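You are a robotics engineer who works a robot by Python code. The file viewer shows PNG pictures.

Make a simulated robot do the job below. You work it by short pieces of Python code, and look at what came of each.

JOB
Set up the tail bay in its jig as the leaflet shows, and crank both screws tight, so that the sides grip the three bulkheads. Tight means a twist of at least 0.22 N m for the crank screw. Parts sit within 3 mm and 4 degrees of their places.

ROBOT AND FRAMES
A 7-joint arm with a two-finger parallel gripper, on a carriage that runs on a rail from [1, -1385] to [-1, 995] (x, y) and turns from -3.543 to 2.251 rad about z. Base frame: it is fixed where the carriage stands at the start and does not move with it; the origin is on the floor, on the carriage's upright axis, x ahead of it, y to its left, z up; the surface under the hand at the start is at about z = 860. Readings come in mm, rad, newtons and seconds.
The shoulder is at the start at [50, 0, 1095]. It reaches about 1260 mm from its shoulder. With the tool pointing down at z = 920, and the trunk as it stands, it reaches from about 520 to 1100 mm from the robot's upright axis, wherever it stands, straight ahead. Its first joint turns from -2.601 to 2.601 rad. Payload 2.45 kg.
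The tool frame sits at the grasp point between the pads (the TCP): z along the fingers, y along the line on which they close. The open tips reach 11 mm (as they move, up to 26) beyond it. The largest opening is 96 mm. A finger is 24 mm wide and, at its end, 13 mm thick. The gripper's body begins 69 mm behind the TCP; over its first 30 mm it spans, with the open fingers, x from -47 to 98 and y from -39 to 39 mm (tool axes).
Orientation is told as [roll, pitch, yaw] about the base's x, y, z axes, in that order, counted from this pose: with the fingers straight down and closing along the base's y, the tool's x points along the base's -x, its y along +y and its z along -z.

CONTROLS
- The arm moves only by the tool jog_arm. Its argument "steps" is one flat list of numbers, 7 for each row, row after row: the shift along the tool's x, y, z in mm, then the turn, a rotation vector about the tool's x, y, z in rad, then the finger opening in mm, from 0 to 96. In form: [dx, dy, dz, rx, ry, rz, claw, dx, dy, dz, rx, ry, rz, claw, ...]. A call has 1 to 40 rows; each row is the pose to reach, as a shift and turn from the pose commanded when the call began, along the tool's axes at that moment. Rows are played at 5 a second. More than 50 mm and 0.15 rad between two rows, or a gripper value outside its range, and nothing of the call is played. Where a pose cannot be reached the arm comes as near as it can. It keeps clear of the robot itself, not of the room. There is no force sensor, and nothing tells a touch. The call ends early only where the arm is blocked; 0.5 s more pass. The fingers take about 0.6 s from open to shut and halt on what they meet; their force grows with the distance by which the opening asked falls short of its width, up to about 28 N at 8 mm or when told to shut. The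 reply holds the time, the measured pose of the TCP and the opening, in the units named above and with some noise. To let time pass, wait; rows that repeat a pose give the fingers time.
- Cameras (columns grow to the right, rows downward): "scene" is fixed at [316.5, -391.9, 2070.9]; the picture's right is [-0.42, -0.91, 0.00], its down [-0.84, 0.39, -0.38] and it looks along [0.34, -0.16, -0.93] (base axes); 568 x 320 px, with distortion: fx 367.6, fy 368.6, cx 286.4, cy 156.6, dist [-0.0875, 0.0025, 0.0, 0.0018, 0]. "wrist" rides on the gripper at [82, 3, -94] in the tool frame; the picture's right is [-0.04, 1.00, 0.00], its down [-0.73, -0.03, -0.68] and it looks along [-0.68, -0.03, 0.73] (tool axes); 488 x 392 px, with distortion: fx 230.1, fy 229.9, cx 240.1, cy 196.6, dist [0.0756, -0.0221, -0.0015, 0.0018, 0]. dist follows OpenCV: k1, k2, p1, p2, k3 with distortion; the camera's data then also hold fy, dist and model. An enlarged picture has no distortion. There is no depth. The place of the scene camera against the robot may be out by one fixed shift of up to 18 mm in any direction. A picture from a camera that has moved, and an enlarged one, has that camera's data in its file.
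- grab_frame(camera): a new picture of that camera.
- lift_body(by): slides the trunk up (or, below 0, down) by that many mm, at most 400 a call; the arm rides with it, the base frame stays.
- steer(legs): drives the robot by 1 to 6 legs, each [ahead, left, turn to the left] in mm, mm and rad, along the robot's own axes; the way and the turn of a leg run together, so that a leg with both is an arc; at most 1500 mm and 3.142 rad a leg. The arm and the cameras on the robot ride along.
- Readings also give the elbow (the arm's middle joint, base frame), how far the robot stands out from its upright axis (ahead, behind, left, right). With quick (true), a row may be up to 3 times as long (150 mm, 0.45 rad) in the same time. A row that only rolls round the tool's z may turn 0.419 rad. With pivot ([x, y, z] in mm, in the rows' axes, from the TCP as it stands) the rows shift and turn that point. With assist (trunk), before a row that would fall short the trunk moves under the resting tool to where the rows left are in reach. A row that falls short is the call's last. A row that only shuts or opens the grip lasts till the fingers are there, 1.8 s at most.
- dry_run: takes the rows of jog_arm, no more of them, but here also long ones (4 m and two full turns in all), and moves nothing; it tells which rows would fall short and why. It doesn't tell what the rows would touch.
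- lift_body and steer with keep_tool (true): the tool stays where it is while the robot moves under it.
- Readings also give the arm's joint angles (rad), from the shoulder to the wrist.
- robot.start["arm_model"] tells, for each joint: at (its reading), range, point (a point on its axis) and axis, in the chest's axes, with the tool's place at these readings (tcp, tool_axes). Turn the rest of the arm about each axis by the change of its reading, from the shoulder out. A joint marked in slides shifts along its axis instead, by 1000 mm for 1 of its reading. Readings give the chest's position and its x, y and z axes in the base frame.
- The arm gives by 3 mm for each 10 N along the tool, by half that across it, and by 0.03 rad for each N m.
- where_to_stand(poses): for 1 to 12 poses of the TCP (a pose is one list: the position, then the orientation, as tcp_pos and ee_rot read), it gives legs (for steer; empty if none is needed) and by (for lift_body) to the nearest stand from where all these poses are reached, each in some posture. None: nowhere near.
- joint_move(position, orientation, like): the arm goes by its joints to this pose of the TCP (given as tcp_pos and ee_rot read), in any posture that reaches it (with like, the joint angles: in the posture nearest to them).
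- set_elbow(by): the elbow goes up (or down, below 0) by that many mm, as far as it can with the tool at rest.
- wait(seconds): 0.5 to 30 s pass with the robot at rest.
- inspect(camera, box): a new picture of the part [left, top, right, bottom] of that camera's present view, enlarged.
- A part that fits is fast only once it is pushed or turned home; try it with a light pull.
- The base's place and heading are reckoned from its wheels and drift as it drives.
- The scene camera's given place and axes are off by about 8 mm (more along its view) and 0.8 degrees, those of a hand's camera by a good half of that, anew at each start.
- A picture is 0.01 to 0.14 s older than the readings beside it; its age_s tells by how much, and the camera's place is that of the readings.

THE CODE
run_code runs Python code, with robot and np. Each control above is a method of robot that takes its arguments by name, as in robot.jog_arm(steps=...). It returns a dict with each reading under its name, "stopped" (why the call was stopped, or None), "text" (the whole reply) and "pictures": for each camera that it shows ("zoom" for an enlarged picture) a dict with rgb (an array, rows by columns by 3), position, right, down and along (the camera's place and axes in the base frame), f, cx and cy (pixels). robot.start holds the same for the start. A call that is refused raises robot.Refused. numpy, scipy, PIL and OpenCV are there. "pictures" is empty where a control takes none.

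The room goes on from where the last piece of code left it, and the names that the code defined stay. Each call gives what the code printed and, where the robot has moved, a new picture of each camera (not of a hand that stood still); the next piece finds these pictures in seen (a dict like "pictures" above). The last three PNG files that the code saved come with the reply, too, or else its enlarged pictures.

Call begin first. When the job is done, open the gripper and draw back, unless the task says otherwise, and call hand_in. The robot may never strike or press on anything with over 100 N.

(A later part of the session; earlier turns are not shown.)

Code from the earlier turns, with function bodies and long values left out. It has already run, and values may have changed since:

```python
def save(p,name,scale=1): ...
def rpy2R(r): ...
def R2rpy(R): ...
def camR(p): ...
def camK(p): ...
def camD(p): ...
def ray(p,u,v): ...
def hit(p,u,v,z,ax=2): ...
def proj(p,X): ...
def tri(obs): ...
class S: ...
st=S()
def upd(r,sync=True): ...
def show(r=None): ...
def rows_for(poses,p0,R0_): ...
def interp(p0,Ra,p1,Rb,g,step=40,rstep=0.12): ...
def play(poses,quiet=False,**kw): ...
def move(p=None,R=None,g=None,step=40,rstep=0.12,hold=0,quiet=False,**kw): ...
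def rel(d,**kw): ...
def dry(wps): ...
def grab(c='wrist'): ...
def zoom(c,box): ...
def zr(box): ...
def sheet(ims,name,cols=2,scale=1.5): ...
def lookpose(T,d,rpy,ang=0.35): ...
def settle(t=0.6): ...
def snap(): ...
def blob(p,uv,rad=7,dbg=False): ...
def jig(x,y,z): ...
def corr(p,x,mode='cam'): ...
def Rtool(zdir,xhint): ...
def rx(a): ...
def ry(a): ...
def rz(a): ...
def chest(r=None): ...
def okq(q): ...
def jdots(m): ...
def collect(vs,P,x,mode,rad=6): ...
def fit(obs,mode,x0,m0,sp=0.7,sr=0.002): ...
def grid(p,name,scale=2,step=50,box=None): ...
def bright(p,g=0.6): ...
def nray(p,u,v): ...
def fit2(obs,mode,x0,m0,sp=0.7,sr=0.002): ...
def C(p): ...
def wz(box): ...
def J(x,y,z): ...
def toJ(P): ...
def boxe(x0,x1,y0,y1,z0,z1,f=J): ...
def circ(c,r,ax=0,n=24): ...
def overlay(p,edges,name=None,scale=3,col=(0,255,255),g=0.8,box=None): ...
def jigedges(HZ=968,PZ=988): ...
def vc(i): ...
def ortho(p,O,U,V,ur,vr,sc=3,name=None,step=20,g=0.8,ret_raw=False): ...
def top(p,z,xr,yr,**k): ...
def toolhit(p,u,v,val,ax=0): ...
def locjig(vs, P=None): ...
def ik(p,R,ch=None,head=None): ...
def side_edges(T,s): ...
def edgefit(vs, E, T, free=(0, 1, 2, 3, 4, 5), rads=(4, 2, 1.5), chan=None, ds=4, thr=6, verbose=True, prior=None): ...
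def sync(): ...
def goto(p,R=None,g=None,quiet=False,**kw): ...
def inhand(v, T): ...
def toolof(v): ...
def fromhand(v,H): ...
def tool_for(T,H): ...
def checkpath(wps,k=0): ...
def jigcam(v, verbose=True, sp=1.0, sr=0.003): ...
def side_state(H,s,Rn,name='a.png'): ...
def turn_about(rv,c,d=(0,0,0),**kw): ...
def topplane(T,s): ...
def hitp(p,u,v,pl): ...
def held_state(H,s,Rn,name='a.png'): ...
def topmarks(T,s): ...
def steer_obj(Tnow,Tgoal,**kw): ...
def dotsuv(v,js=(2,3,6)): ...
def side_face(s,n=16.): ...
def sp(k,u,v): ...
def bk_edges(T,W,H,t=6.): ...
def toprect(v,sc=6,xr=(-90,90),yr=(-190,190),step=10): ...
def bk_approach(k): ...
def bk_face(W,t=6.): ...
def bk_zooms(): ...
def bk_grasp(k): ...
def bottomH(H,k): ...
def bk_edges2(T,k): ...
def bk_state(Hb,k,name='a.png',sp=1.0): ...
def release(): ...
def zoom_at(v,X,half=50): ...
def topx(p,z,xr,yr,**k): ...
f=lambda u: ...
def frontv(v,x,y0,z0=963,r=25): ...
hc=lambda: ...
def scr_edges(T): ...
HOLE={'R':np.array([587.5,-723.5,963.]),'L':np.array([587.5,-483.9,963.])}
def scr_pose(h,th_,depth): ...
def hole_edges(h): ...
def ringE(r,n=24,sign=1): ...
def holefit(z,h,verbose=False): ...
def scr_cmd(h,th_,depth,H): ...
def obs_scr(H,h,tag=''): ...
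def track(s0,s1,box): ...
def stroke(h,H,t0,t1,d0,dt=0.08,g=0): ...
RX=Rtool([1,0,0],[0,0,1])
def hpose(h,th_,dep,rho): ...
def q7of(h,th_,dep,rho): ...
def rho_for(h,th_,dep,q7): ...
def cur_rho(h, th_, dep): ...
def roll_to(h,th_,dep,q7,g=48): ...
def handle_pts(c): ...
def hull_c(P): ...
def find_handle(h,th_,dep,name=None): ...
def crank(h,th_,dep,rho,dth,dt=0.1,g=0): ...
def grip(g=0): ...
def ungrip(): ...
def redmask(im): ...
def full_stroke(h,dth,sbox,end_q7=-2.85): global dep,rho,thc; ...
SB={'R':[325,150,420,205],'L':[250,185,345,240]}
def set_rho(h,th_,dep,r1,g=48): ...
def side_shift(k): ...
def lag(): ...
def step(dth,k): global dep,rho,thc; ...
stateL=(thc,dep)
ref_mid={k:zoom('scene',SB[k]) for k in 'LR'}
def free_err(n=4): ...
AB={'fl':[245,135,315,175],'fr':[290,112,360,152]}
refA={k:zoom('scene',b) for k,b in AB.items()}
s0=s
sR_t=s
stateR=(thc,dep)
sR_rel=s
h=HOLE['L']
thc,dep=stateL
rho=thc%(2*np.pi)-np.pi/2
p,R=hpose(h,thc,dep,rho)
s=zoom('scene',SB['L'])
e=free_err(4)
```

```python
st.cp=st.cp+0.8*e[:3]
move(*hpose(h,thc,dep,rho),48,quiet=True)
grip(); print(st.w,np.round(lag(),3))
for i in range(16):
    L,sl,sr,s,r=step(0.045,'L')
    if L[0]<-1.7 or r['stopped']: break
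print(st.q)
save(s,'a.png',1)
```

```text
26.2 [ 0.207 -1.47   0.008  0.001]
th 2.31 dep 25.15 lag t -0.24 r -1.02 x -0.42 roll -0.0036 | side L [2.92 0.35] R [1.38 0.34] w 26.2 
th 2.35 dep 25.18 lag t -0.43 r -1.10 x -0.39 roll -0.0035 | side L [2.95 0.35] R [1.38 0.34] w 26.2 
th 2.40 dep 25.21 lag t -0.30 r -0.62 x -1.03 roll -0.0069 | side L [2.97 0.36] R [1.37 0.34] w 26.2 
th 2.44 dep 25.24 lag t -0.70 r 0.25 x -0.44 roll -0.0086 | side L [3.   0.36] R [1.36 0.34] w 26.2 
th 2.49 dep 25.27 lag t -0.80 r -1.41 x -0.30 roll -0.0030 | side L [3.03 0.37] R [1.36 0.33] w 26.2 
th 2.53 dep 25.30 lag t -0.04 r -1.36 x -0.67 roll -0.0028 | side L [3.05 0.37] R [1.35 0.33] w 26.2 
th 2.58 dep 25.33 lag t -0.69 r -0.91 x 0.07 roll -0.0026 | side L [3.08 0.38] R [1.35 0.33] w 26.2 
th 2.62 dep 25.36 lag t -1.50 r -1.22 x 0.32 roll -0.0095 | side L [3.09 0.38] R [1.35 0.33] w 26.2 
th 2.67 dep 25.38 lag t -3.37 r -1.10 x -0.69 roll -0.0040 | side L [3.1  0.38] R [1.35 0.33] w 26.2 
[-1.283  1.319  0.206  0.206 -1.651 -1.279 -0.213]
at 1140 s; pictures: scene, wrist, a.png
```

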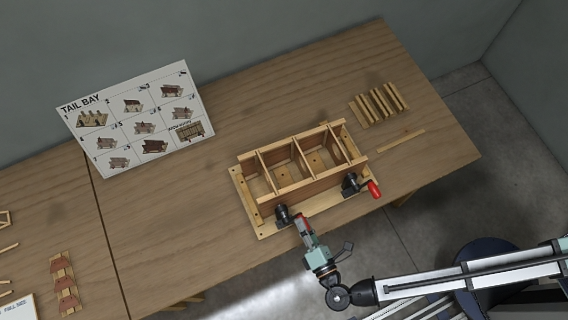

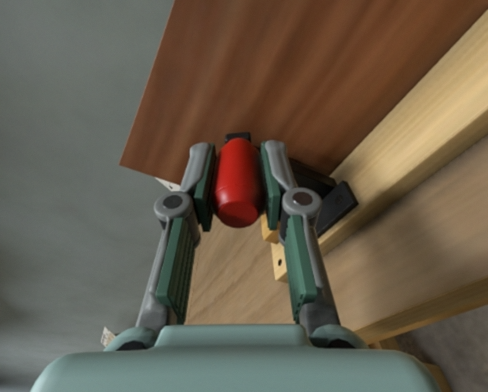

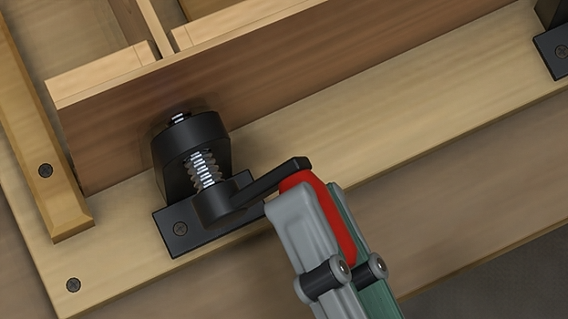

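```python
s0=s
settle(1.0); print(np.round(lag(),3))
s1=zoom('scene',SB['L']); print('creep px',track(s0,s1,[235,165,285,210]))
ungrip(); print('free',np.round(lag(),3))
print(find_handle(h,thc,dep))
stateL=(thc,dep)
rel([-70,0,0])
s2=zoom('scene',SB['L']); print('left crank moved px',track(s0,s2,[225,175,262,215]))
s3=zoom('scene',SB['R']); print('right crank moved px',track(sR_t,s3,[195,180,240,222]),track(sR_rel,s3,[195,180,232,222]))
sL_rel=s2; sR_rel2=s3
sheet([s2['rgb'],s3['rgb']],'a.png',2,1)
```

```text
[-3.375 -1.093 -0.684 -0.004]
creep px (array([0.002, 0.012]), np.float32(0.9994477))
free [ 0.473 -0.279 -1.377 -0.   ]
handle-TCP tangential -3.29 radial 0.16 area ratio 0.937
(np.float64(-3.2947198752628446), np.float64(0.16434701750932476))
t 1145.8 p [446.3, -524.6, 985.8] rot [-1.566, 0.472, 1.576] w 47.3 q [-1.365, 1.316, 0.195, 0.195, -1.623, -1.356, -0.213] stop None err [-0.9  0.1  2.1] [0.001 0.004 0.003]
left crank moved px (array([-0.025, -0.035]), np.float32(0.9879337))
right crank moved px (array([-0.149, -0.111]), np.float32(0.9838261)) (array([0.038, 0.013]), np.float32(0.9866713))
at 1146 s; pictures: scene, wrist, a.png
```

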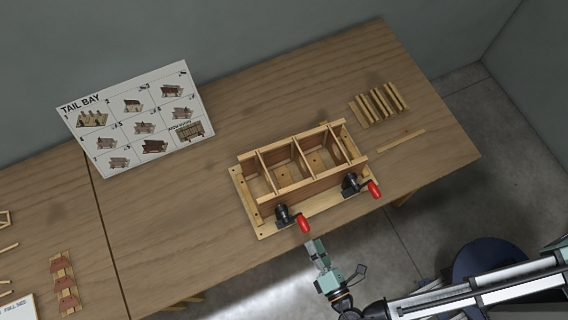

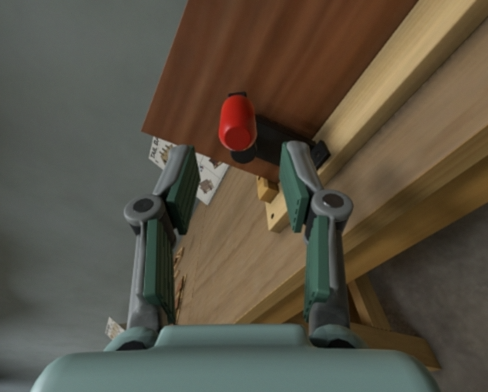

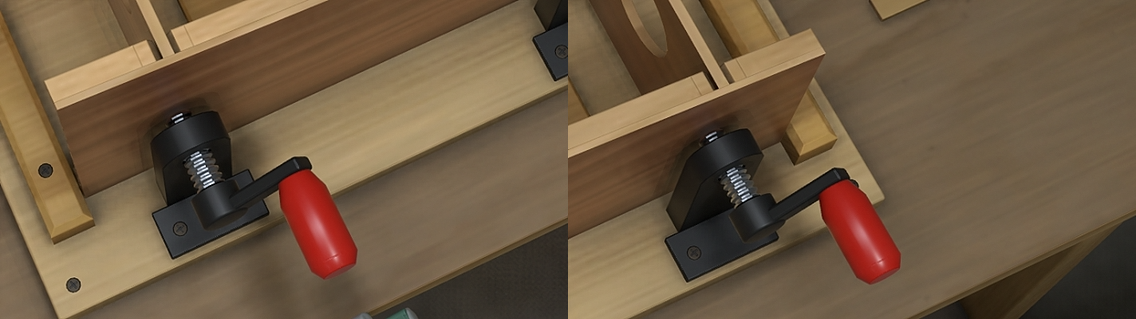

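```python
h=HOLE['R']; thc,dep=stateR; thc-=0.045; rho=thc%(2*np.pi)-np.pi/2
p,R=hpose(h,thc,dep,rho)
move(np.array([st.cp[0],p[1],p[2]]),R,48)
move(p,R,48,step=15)
t_,r_=find_handle(h,thc,dep,'b.png'); print(np.round(lag(),3))
e=free_err(4); print(e.round(3))
```

```text
t 1147.5 p [445.3, -757.3, 987.5] rot [-1.571, 0.632, 1.576] w 47.3 q [-1.281, 1.229, 0.087, 0.087, -1.676, -1.281, -0.274] stop None err [-1.9  3.1 -2.4] [ 0.003 -0.     0.005]
t 1148.9 p [517.5, -760.9, 989.8] rot [-1.571, 0.632, 1.574] w 47.3 q [-1.169, 1.241, 0.098, 0.098, -1.71, -1.178, -0.276] stop None err [ 0.5 -0.5 -0.1] [ 0.003 -0.     0.003]
handle-TCP tangential -1.10 radial 0.51 area ratio 0.849
[0.716 0.374 0.219 0.003]
[[-1.372  0.1   -0.149  0.001  0.001  0.003 -2.224 -0.259 -0.076]
 [-1.422  0.1   -0.249  0.001  0.001  0.003 -2.224 -0.259 -0.176]
 [-1.322  0.3   -0.249  0.001  0.001  0.003 -2.124 -0.059 -0.176]
 [-1.378  0.445 -0.594  0.002  0.001  0.003 -1.024  0.441 -0.376]]
[-1.374  0.236 -0.31   0.002  0.001  0.003 -1.899 -0.034 -0.201]
at 1156 s; pictures: scene, wrist, b.png
```

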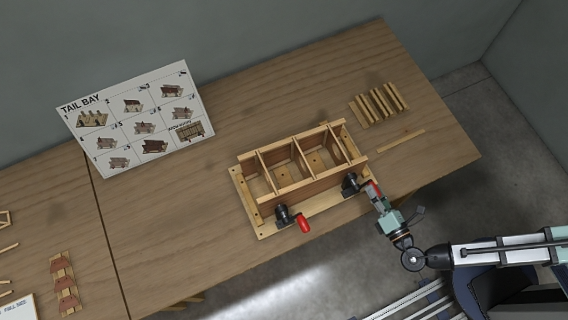

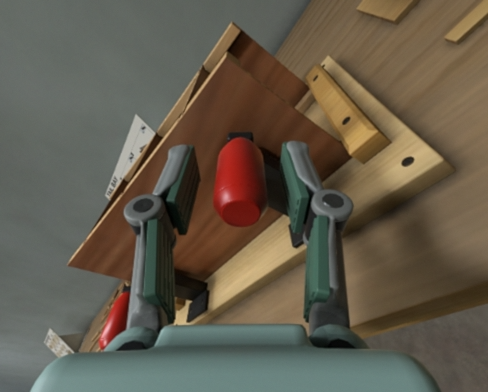

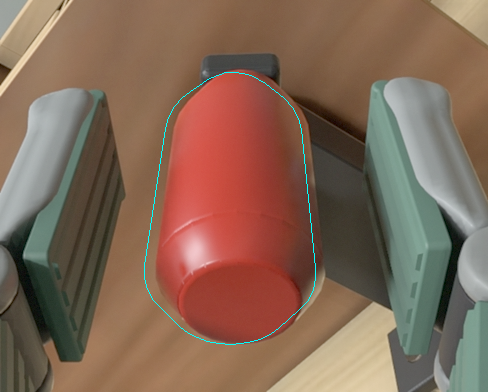

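```python
thc+=0.01; rho+=0.01
move(*hpose(h,thc,dep,rho),48,quiet=True)
grip(); print(st.w,np.round(lag(),3))
for i in range(10):
    L,sl,sr,s,r=step(0.022,'R')
    print('   crank px',track(sR_rel2,s,[195,180,240,222]))
    if L[0]<-2.9 or r['stopped']: break
sR_t2=s
settle(1.0); print(np.round(lag(),3))
ungrip(); print('free',np.round(lag(),3))
stateR=(thc,dep)
rel([-70,0,0])
s3=zoom('scene',SB['R']); print('right crank moved px',track(sR_t2,s3,[195,180,240,222]),'vs before',track(sR_rel2,s3,[195,180,240,222]),track(sR_rel2,s3,[255,165,335,285]))
s2=zoom('scene',SB['L']); print('left crank moved px',track(sL_rel,s2,[275,155,360,280]))
sR_rel3=s3
sheet([s2['rgb'],s3['rgb']],'a.png',2,1)
```

```text
25.8 [ 0.401 -0.499 -1.927  0.002]
th 2.54 dep 25.24 lag t 0.31 r -0.52 x -2.33 roll -0.0059 | side L [3.09 0.38] R [1.36 0.33] w 25.8 
   crank px (array([0.138, 0.1  ]), np.float32(0.982365))
th 2.56 dep 25.25 lag t -1.24 r -0.90 x -1.59 roll -0.0091 | side L [3.09 0.38] R [1.36 0.33] w 25.8 
   crank px (array([0.147, 0.104]), np.float32(0.982622))
th 2.58 dep 25.27 lag t -1.96 r -1.33 x -1.20 roll -0.0094 | side L [3.09 0.38] R [1.36 0.33] w 25.8 
   crank px (array([0.15 , 0.107]), np.float32(0.98302174))
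th 2.61 dep 25.28 lag t -3.30 r -2.00 x -1.37 roll -0.0049 | side L [3.09 0.38] R [1.35 0.33] w 25.8 
   crank px (array([0.163, 0.111]), np.float32(0.983799))
[-3.304 -2.04  -1.368 -0.003]
free [ 0.202 -0.761 -0.646  0.002]
t 1168.2 p [447.4, -764.6, 985.2] rot [-1.57, 0.536, 1.575] w 47.7 q [-1.274, 1.222, 0.086, 0.086, -1.681, -1.279, -0.169] stop None err [ 0.3 -1.7 -1. ] [0.001 0.001 0.004]
right crank moved px (array([ 0.013, -0.003]), np.float32(0.98730135)) vs before (array([0.187, 0.114]), np.float32(0.9962324)) (array([ 0.266, -0.07 ]), np.float32(0.98713285))
left crank moved px (array([ 0.001, -0.031]), np.float32(0.9911035))
at 1168 s; pictures: scene, wrist, a.png
```

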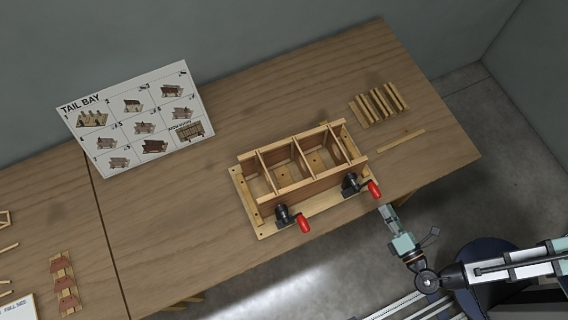

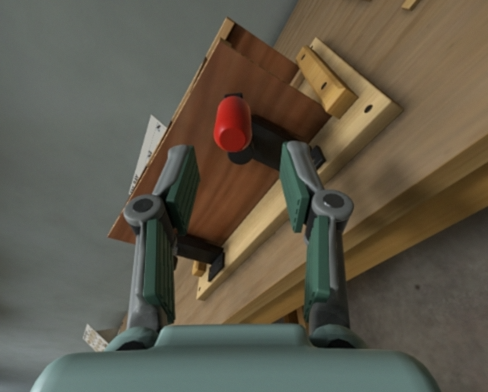

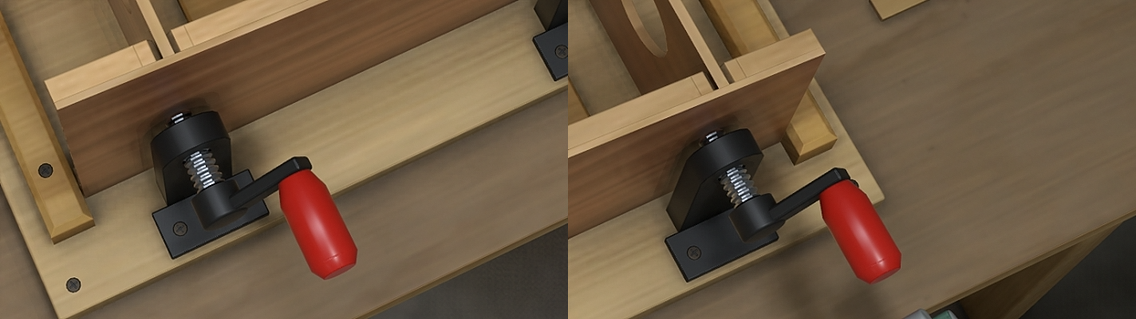

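```python
A2={k:zoom('scene',b) for k,b in AB.items()}
for k,bx in [('fl',[60,100,150,170]),('fl',[350,10,440,70]),('fr',[270,80,350,150]),('fr',[400,35,460,100])]:
    print(k,track(refA[k],A2[k],bx))
N={'nl':zoom('scene',[250,170,320,210]),'nr':zoom('scene',[305,145,375,185])}
sheet([A2['fl']['rgb'],A2['fr']['rgb'],N['nl']['rgb'],N['nr']['rgb']],'a.png',2,1.5)
```

```text
fl (array([-0.126, -0.044]), np.float32(0.9976836))
fl (array([-0.098,  0.005]), np.float32(0.99805695))
fr (array([-0.08 , -0.013]), np.float32(0.998421))
fr (array([-0.134, -0.081]), np.float32(0.99829066))
at 1168 s; pictures: a.png
```

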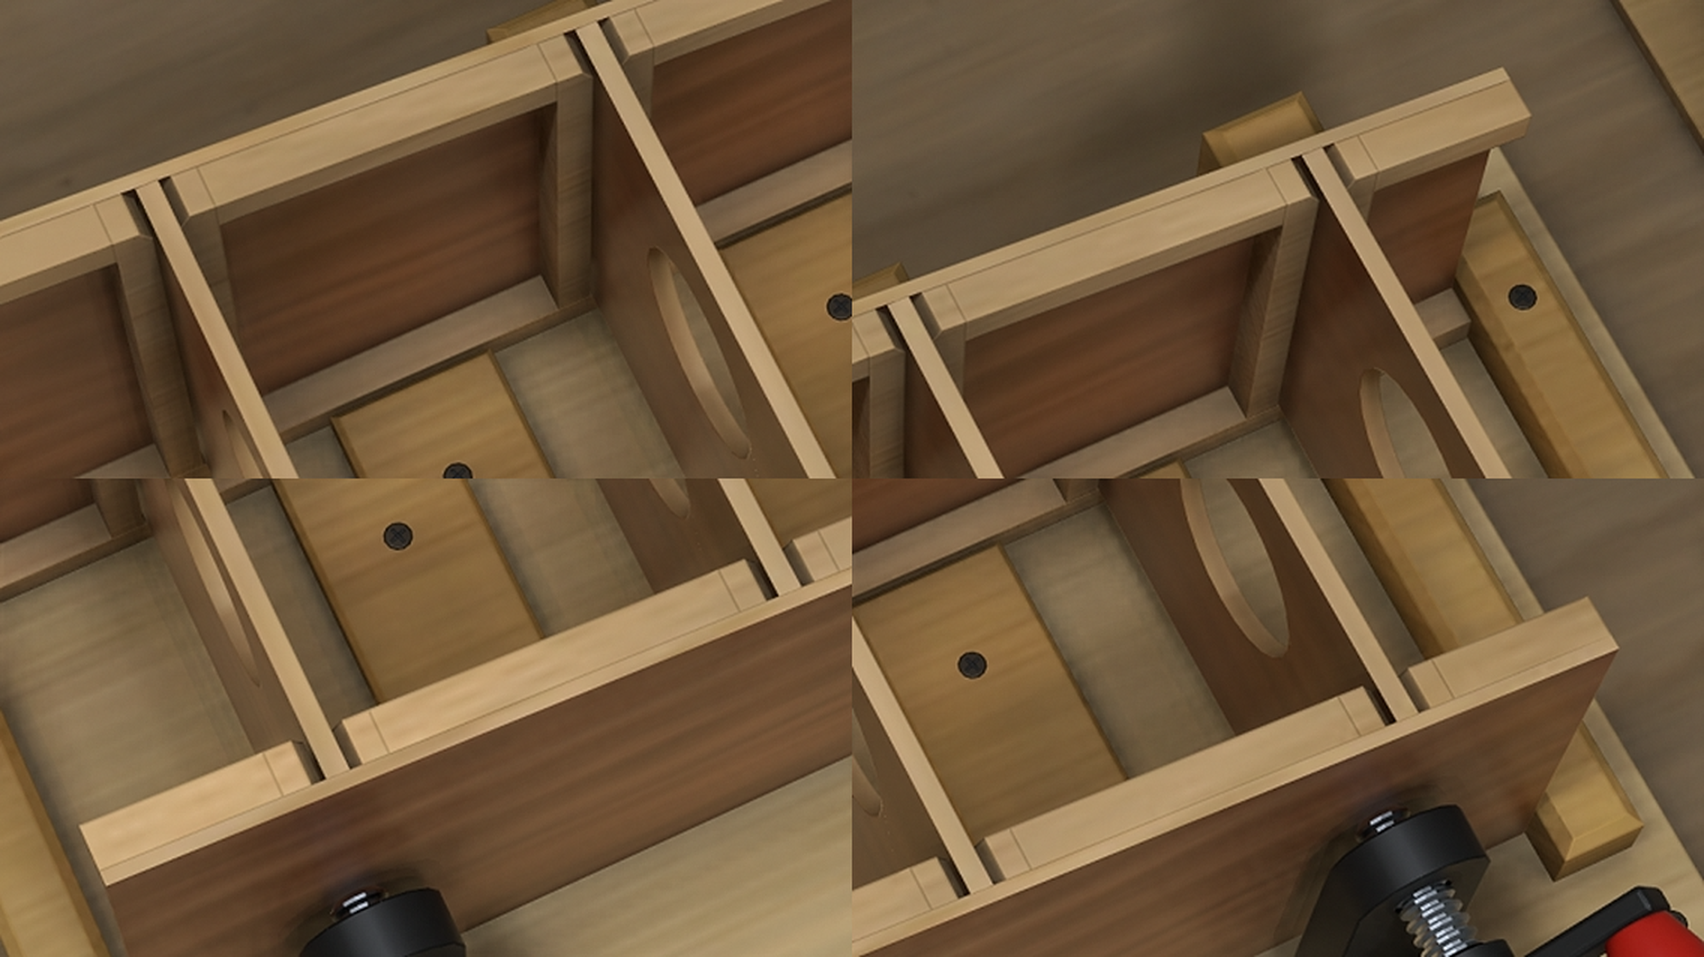

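```python
move([435,-764,990],RX,48)
move([435,-604,960],RX,48)
settle(0.6); v1=C(snap()); save(v1,'a.png',2)
move([435,-604,1160],RX,48)
move([500,-604,1230],RX,48)
settle(0.6); v2=C(snap()); save(v2,'b.png',2)
z=wz([110,90,380,290]); save(z,'c.png',2)
```

```text
t 1170.5 p [432.1, -763.4, 989.2] rot [-1.191, 1.568, 1.947] w 47.7 q [-1.297, 1.227, 0.084, 0.084, -1.669, -1.304, -1.211] stop None err [-2.9  0.6 -0.8] [ 0.003  0.001 -0.004]
t 1172.0 p [432.9, -603.7, 961.2] rot [-1.535, 1.569, 1.604] w 47.7 q [-1.358, 1.258, 0.162, 0.162, -1.639, -1.361, -1.248] stop None err [-2.1  0.3  1.2] [ 0.002  0.    -0.003]
t 1174.8 p [434.4, -604.0, 1162.5] rot [-0.807, 1.566, 2.333] w 47.7 q [-1.358, 1.518, 0.143, 0.143, -1.58, -1.346, -1.515] stop None err [-0.6  0.   2.5] [ 0.003  0.003 -0.002]
t 1176.0 p [500.2, -603.6, 1230.8] rot [-0.91, 1.569, 2.228] w 47.7 q [-1.274, 1.609, 0.152, 0.152, -1.555, -1.264, -1.609] stop None err [0.2 0.4 0.8] [ 0.001  0.001 -0.004]
at 1177 s; pictures: scene, wrist, a.png, b.png, c.png
```

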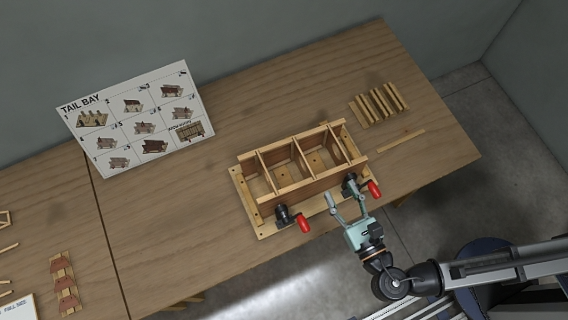

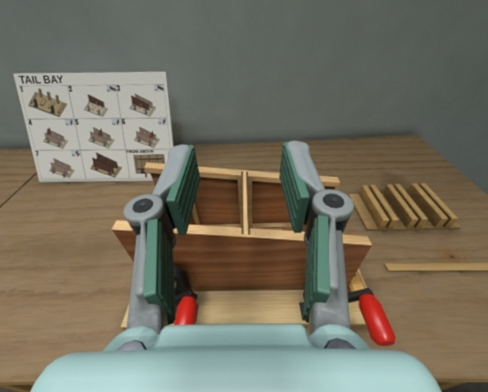

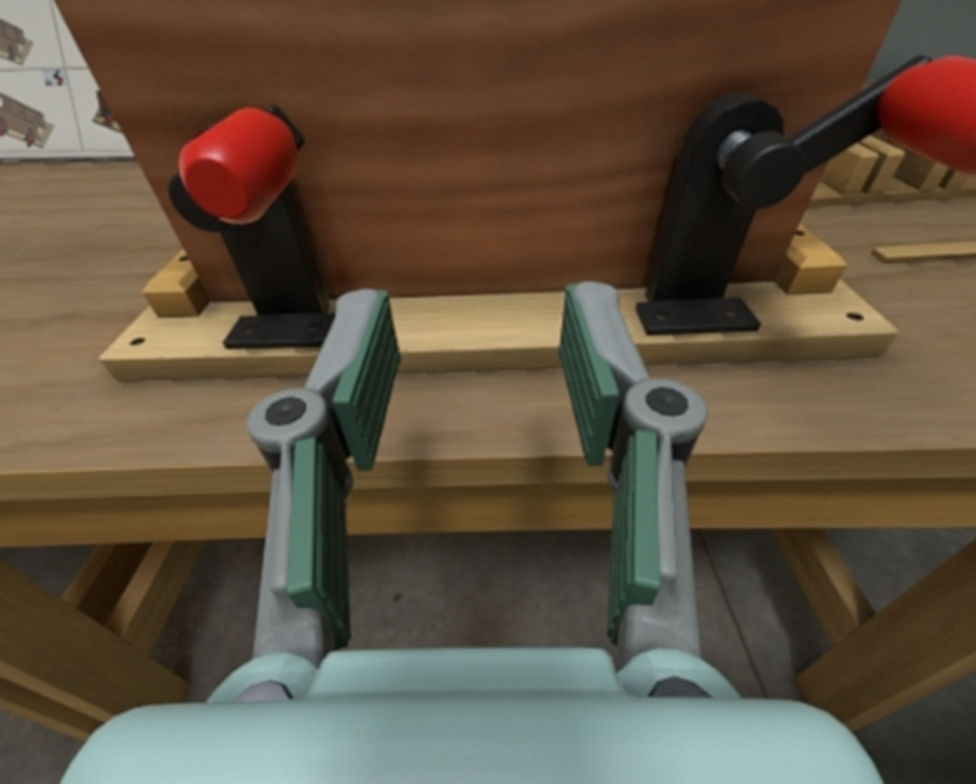

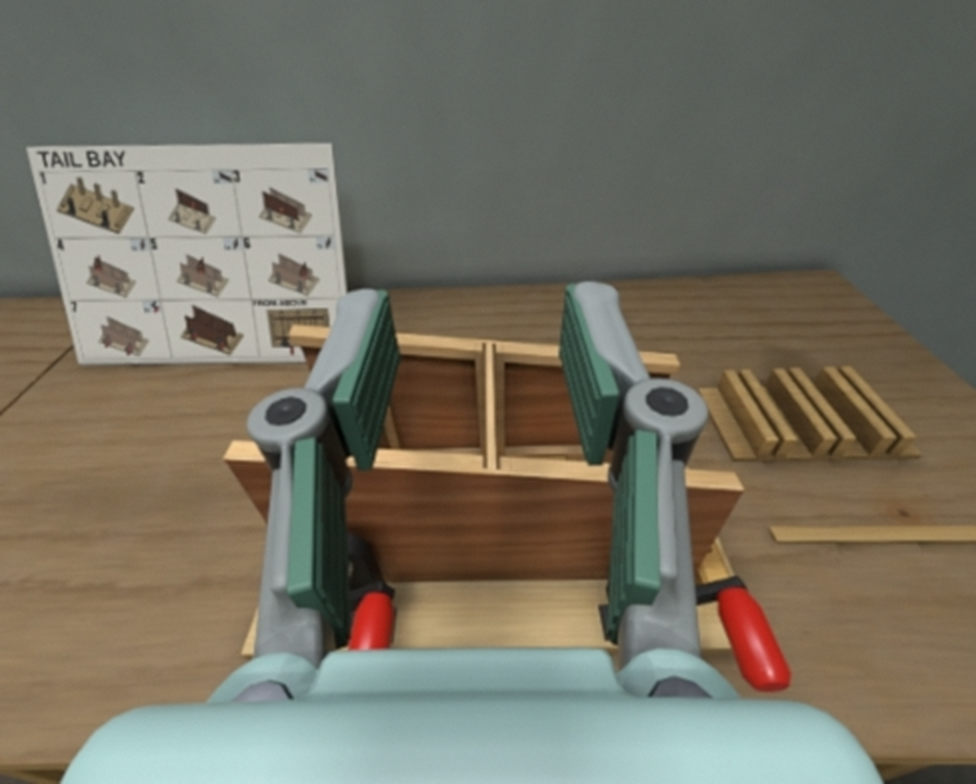

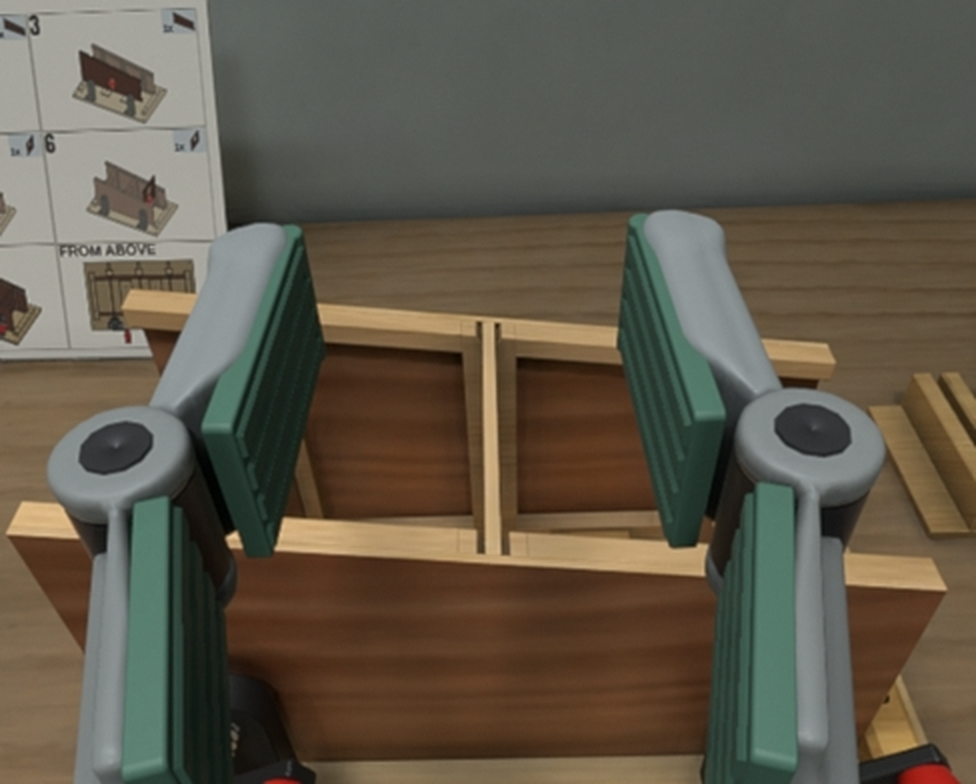

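```python
move([500,-604,1200],RX,96,hold=3)
settle(0.6); z=wz([70,130,410,290]); save(z,'a.png',2)
move([400,-604,1200],RX,96)
settle(8)
s3=zoom('scene',SB['R']); s2=zoom('scene',SB['L'])
print('right crank px',track(sR_rel3,s3,[255,165,335,285]),'left crank px',track(sL_rel,s2,[275,155,360,280]))
print(side_shift('L')[0],side_shift('R')[0])
now=robot.grab_frame(camera='scene')['pictures']['scene']
sheet([robot.start['pictures']['scene']['rgb'],now['rgb']],'b.png',1,2)
```

```text
t 1178.0 p [500.1, -603.7, 1200.1] rot [-1.67, 1.566, 1.469] w 96.1 q [-1.274, 1.569, 0.152, 0.152, -1.573, -1.264, -1.564] stop None err [0.1 0.3 0.1] [ 0.005 -0.    -0.003]
t 1179.7 p [398.6, -604.1, 1200.9] rot [-1.514, 1.566, 1.629] w 96.1 q [-1.403, 1.569, 0.14, 0.14, -1.571, -1.391, -1.566] stop None err [-1.4 -0.1  0.9] [0.005 0.    0.001]
right crank px (array([ 0.005, -0.019]), np.float32(0.9946003)) left crank px (array([-0.009, -0.012]), np.float32(0.99198335))
[3.095 0.377] [1.352 0.336]
at 1188 s; pictures: scene, wrist, a.png, b.png
```

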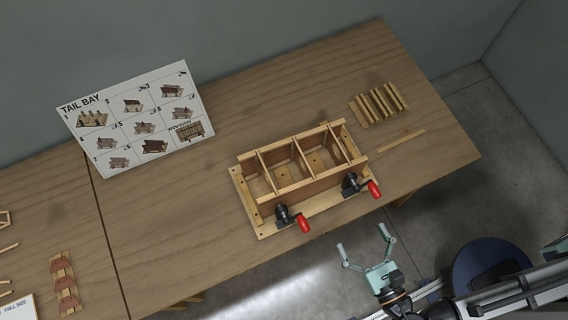

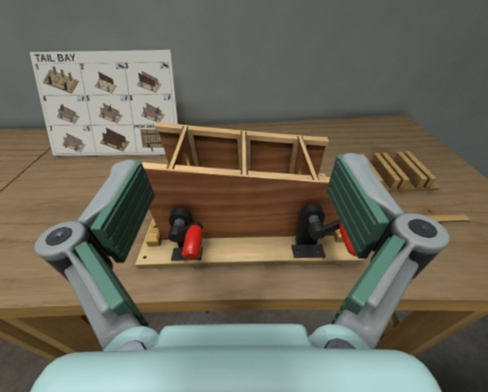

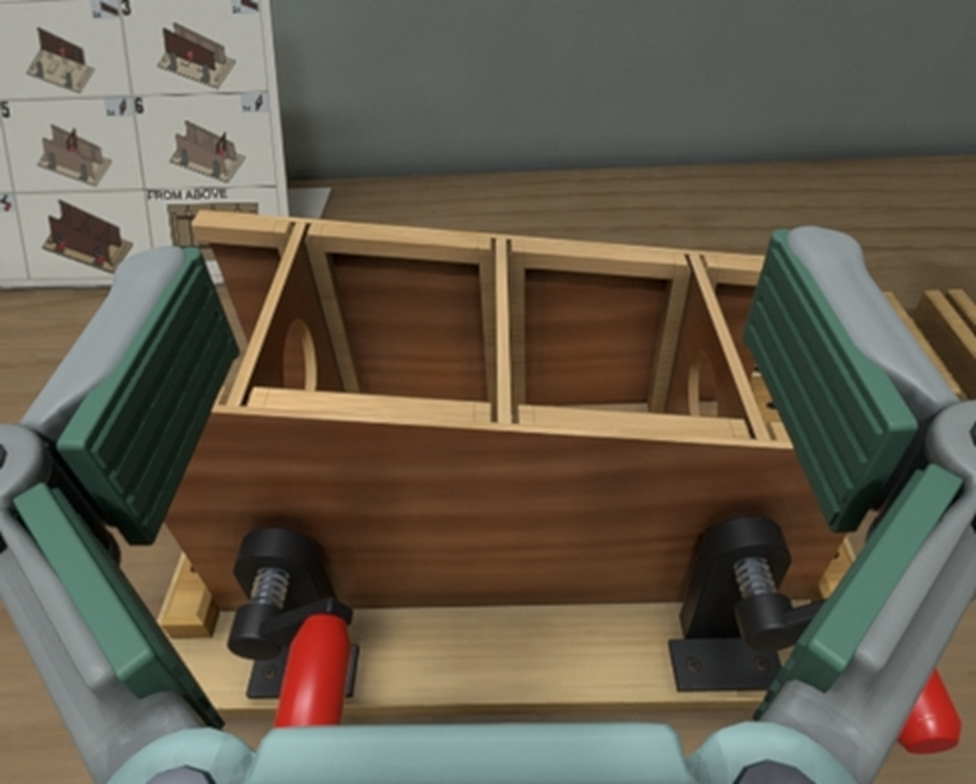

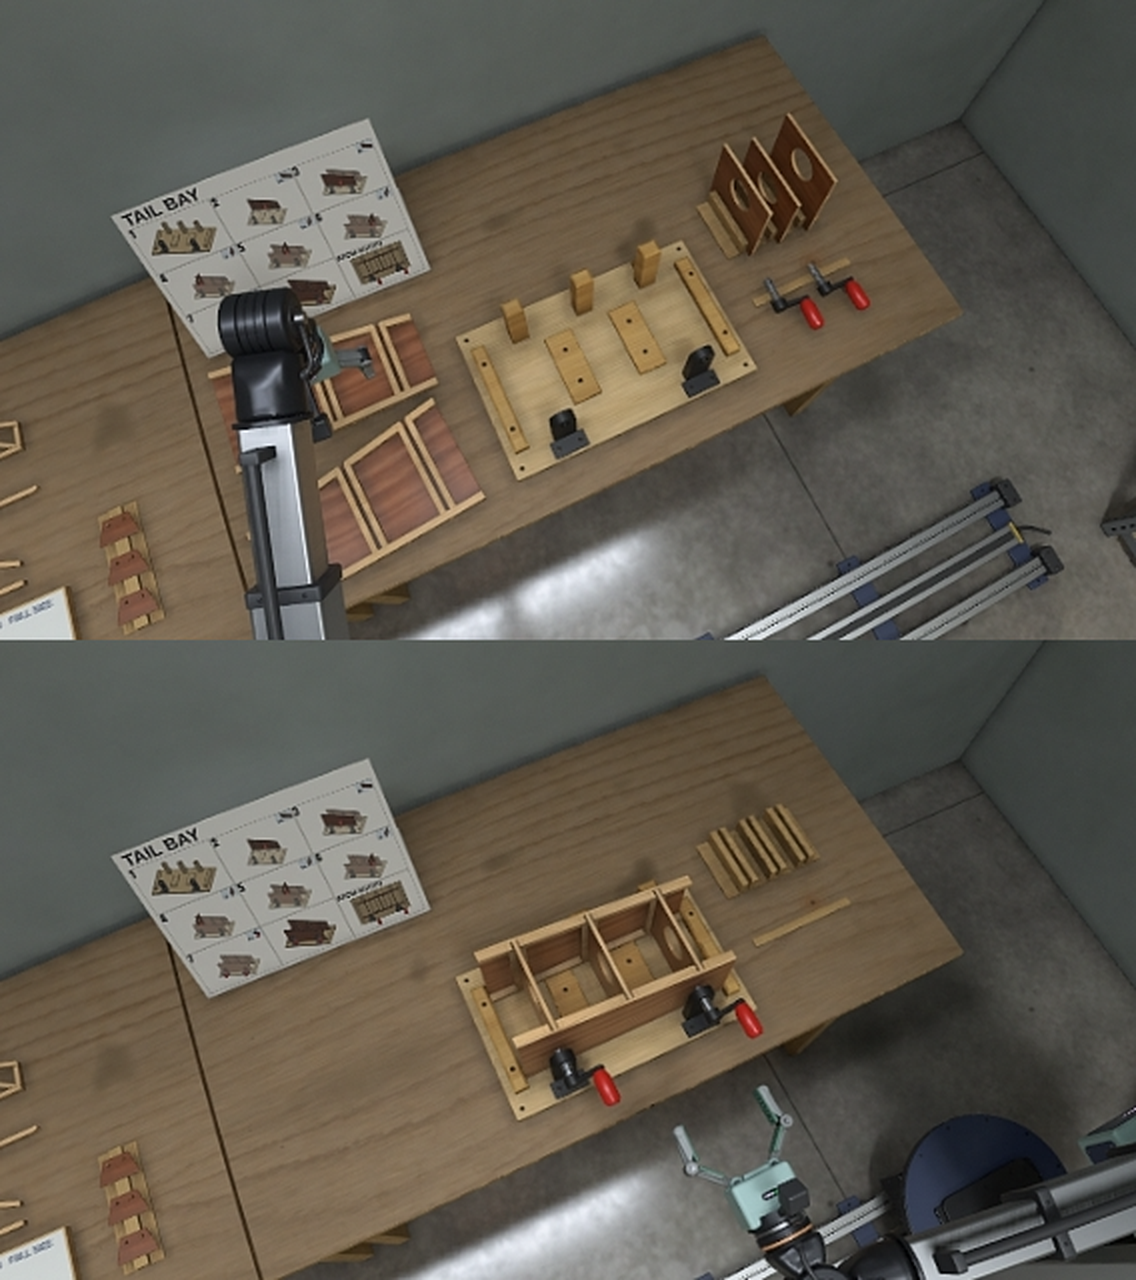

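Request:
hand_in()

```text
Handed in.
```

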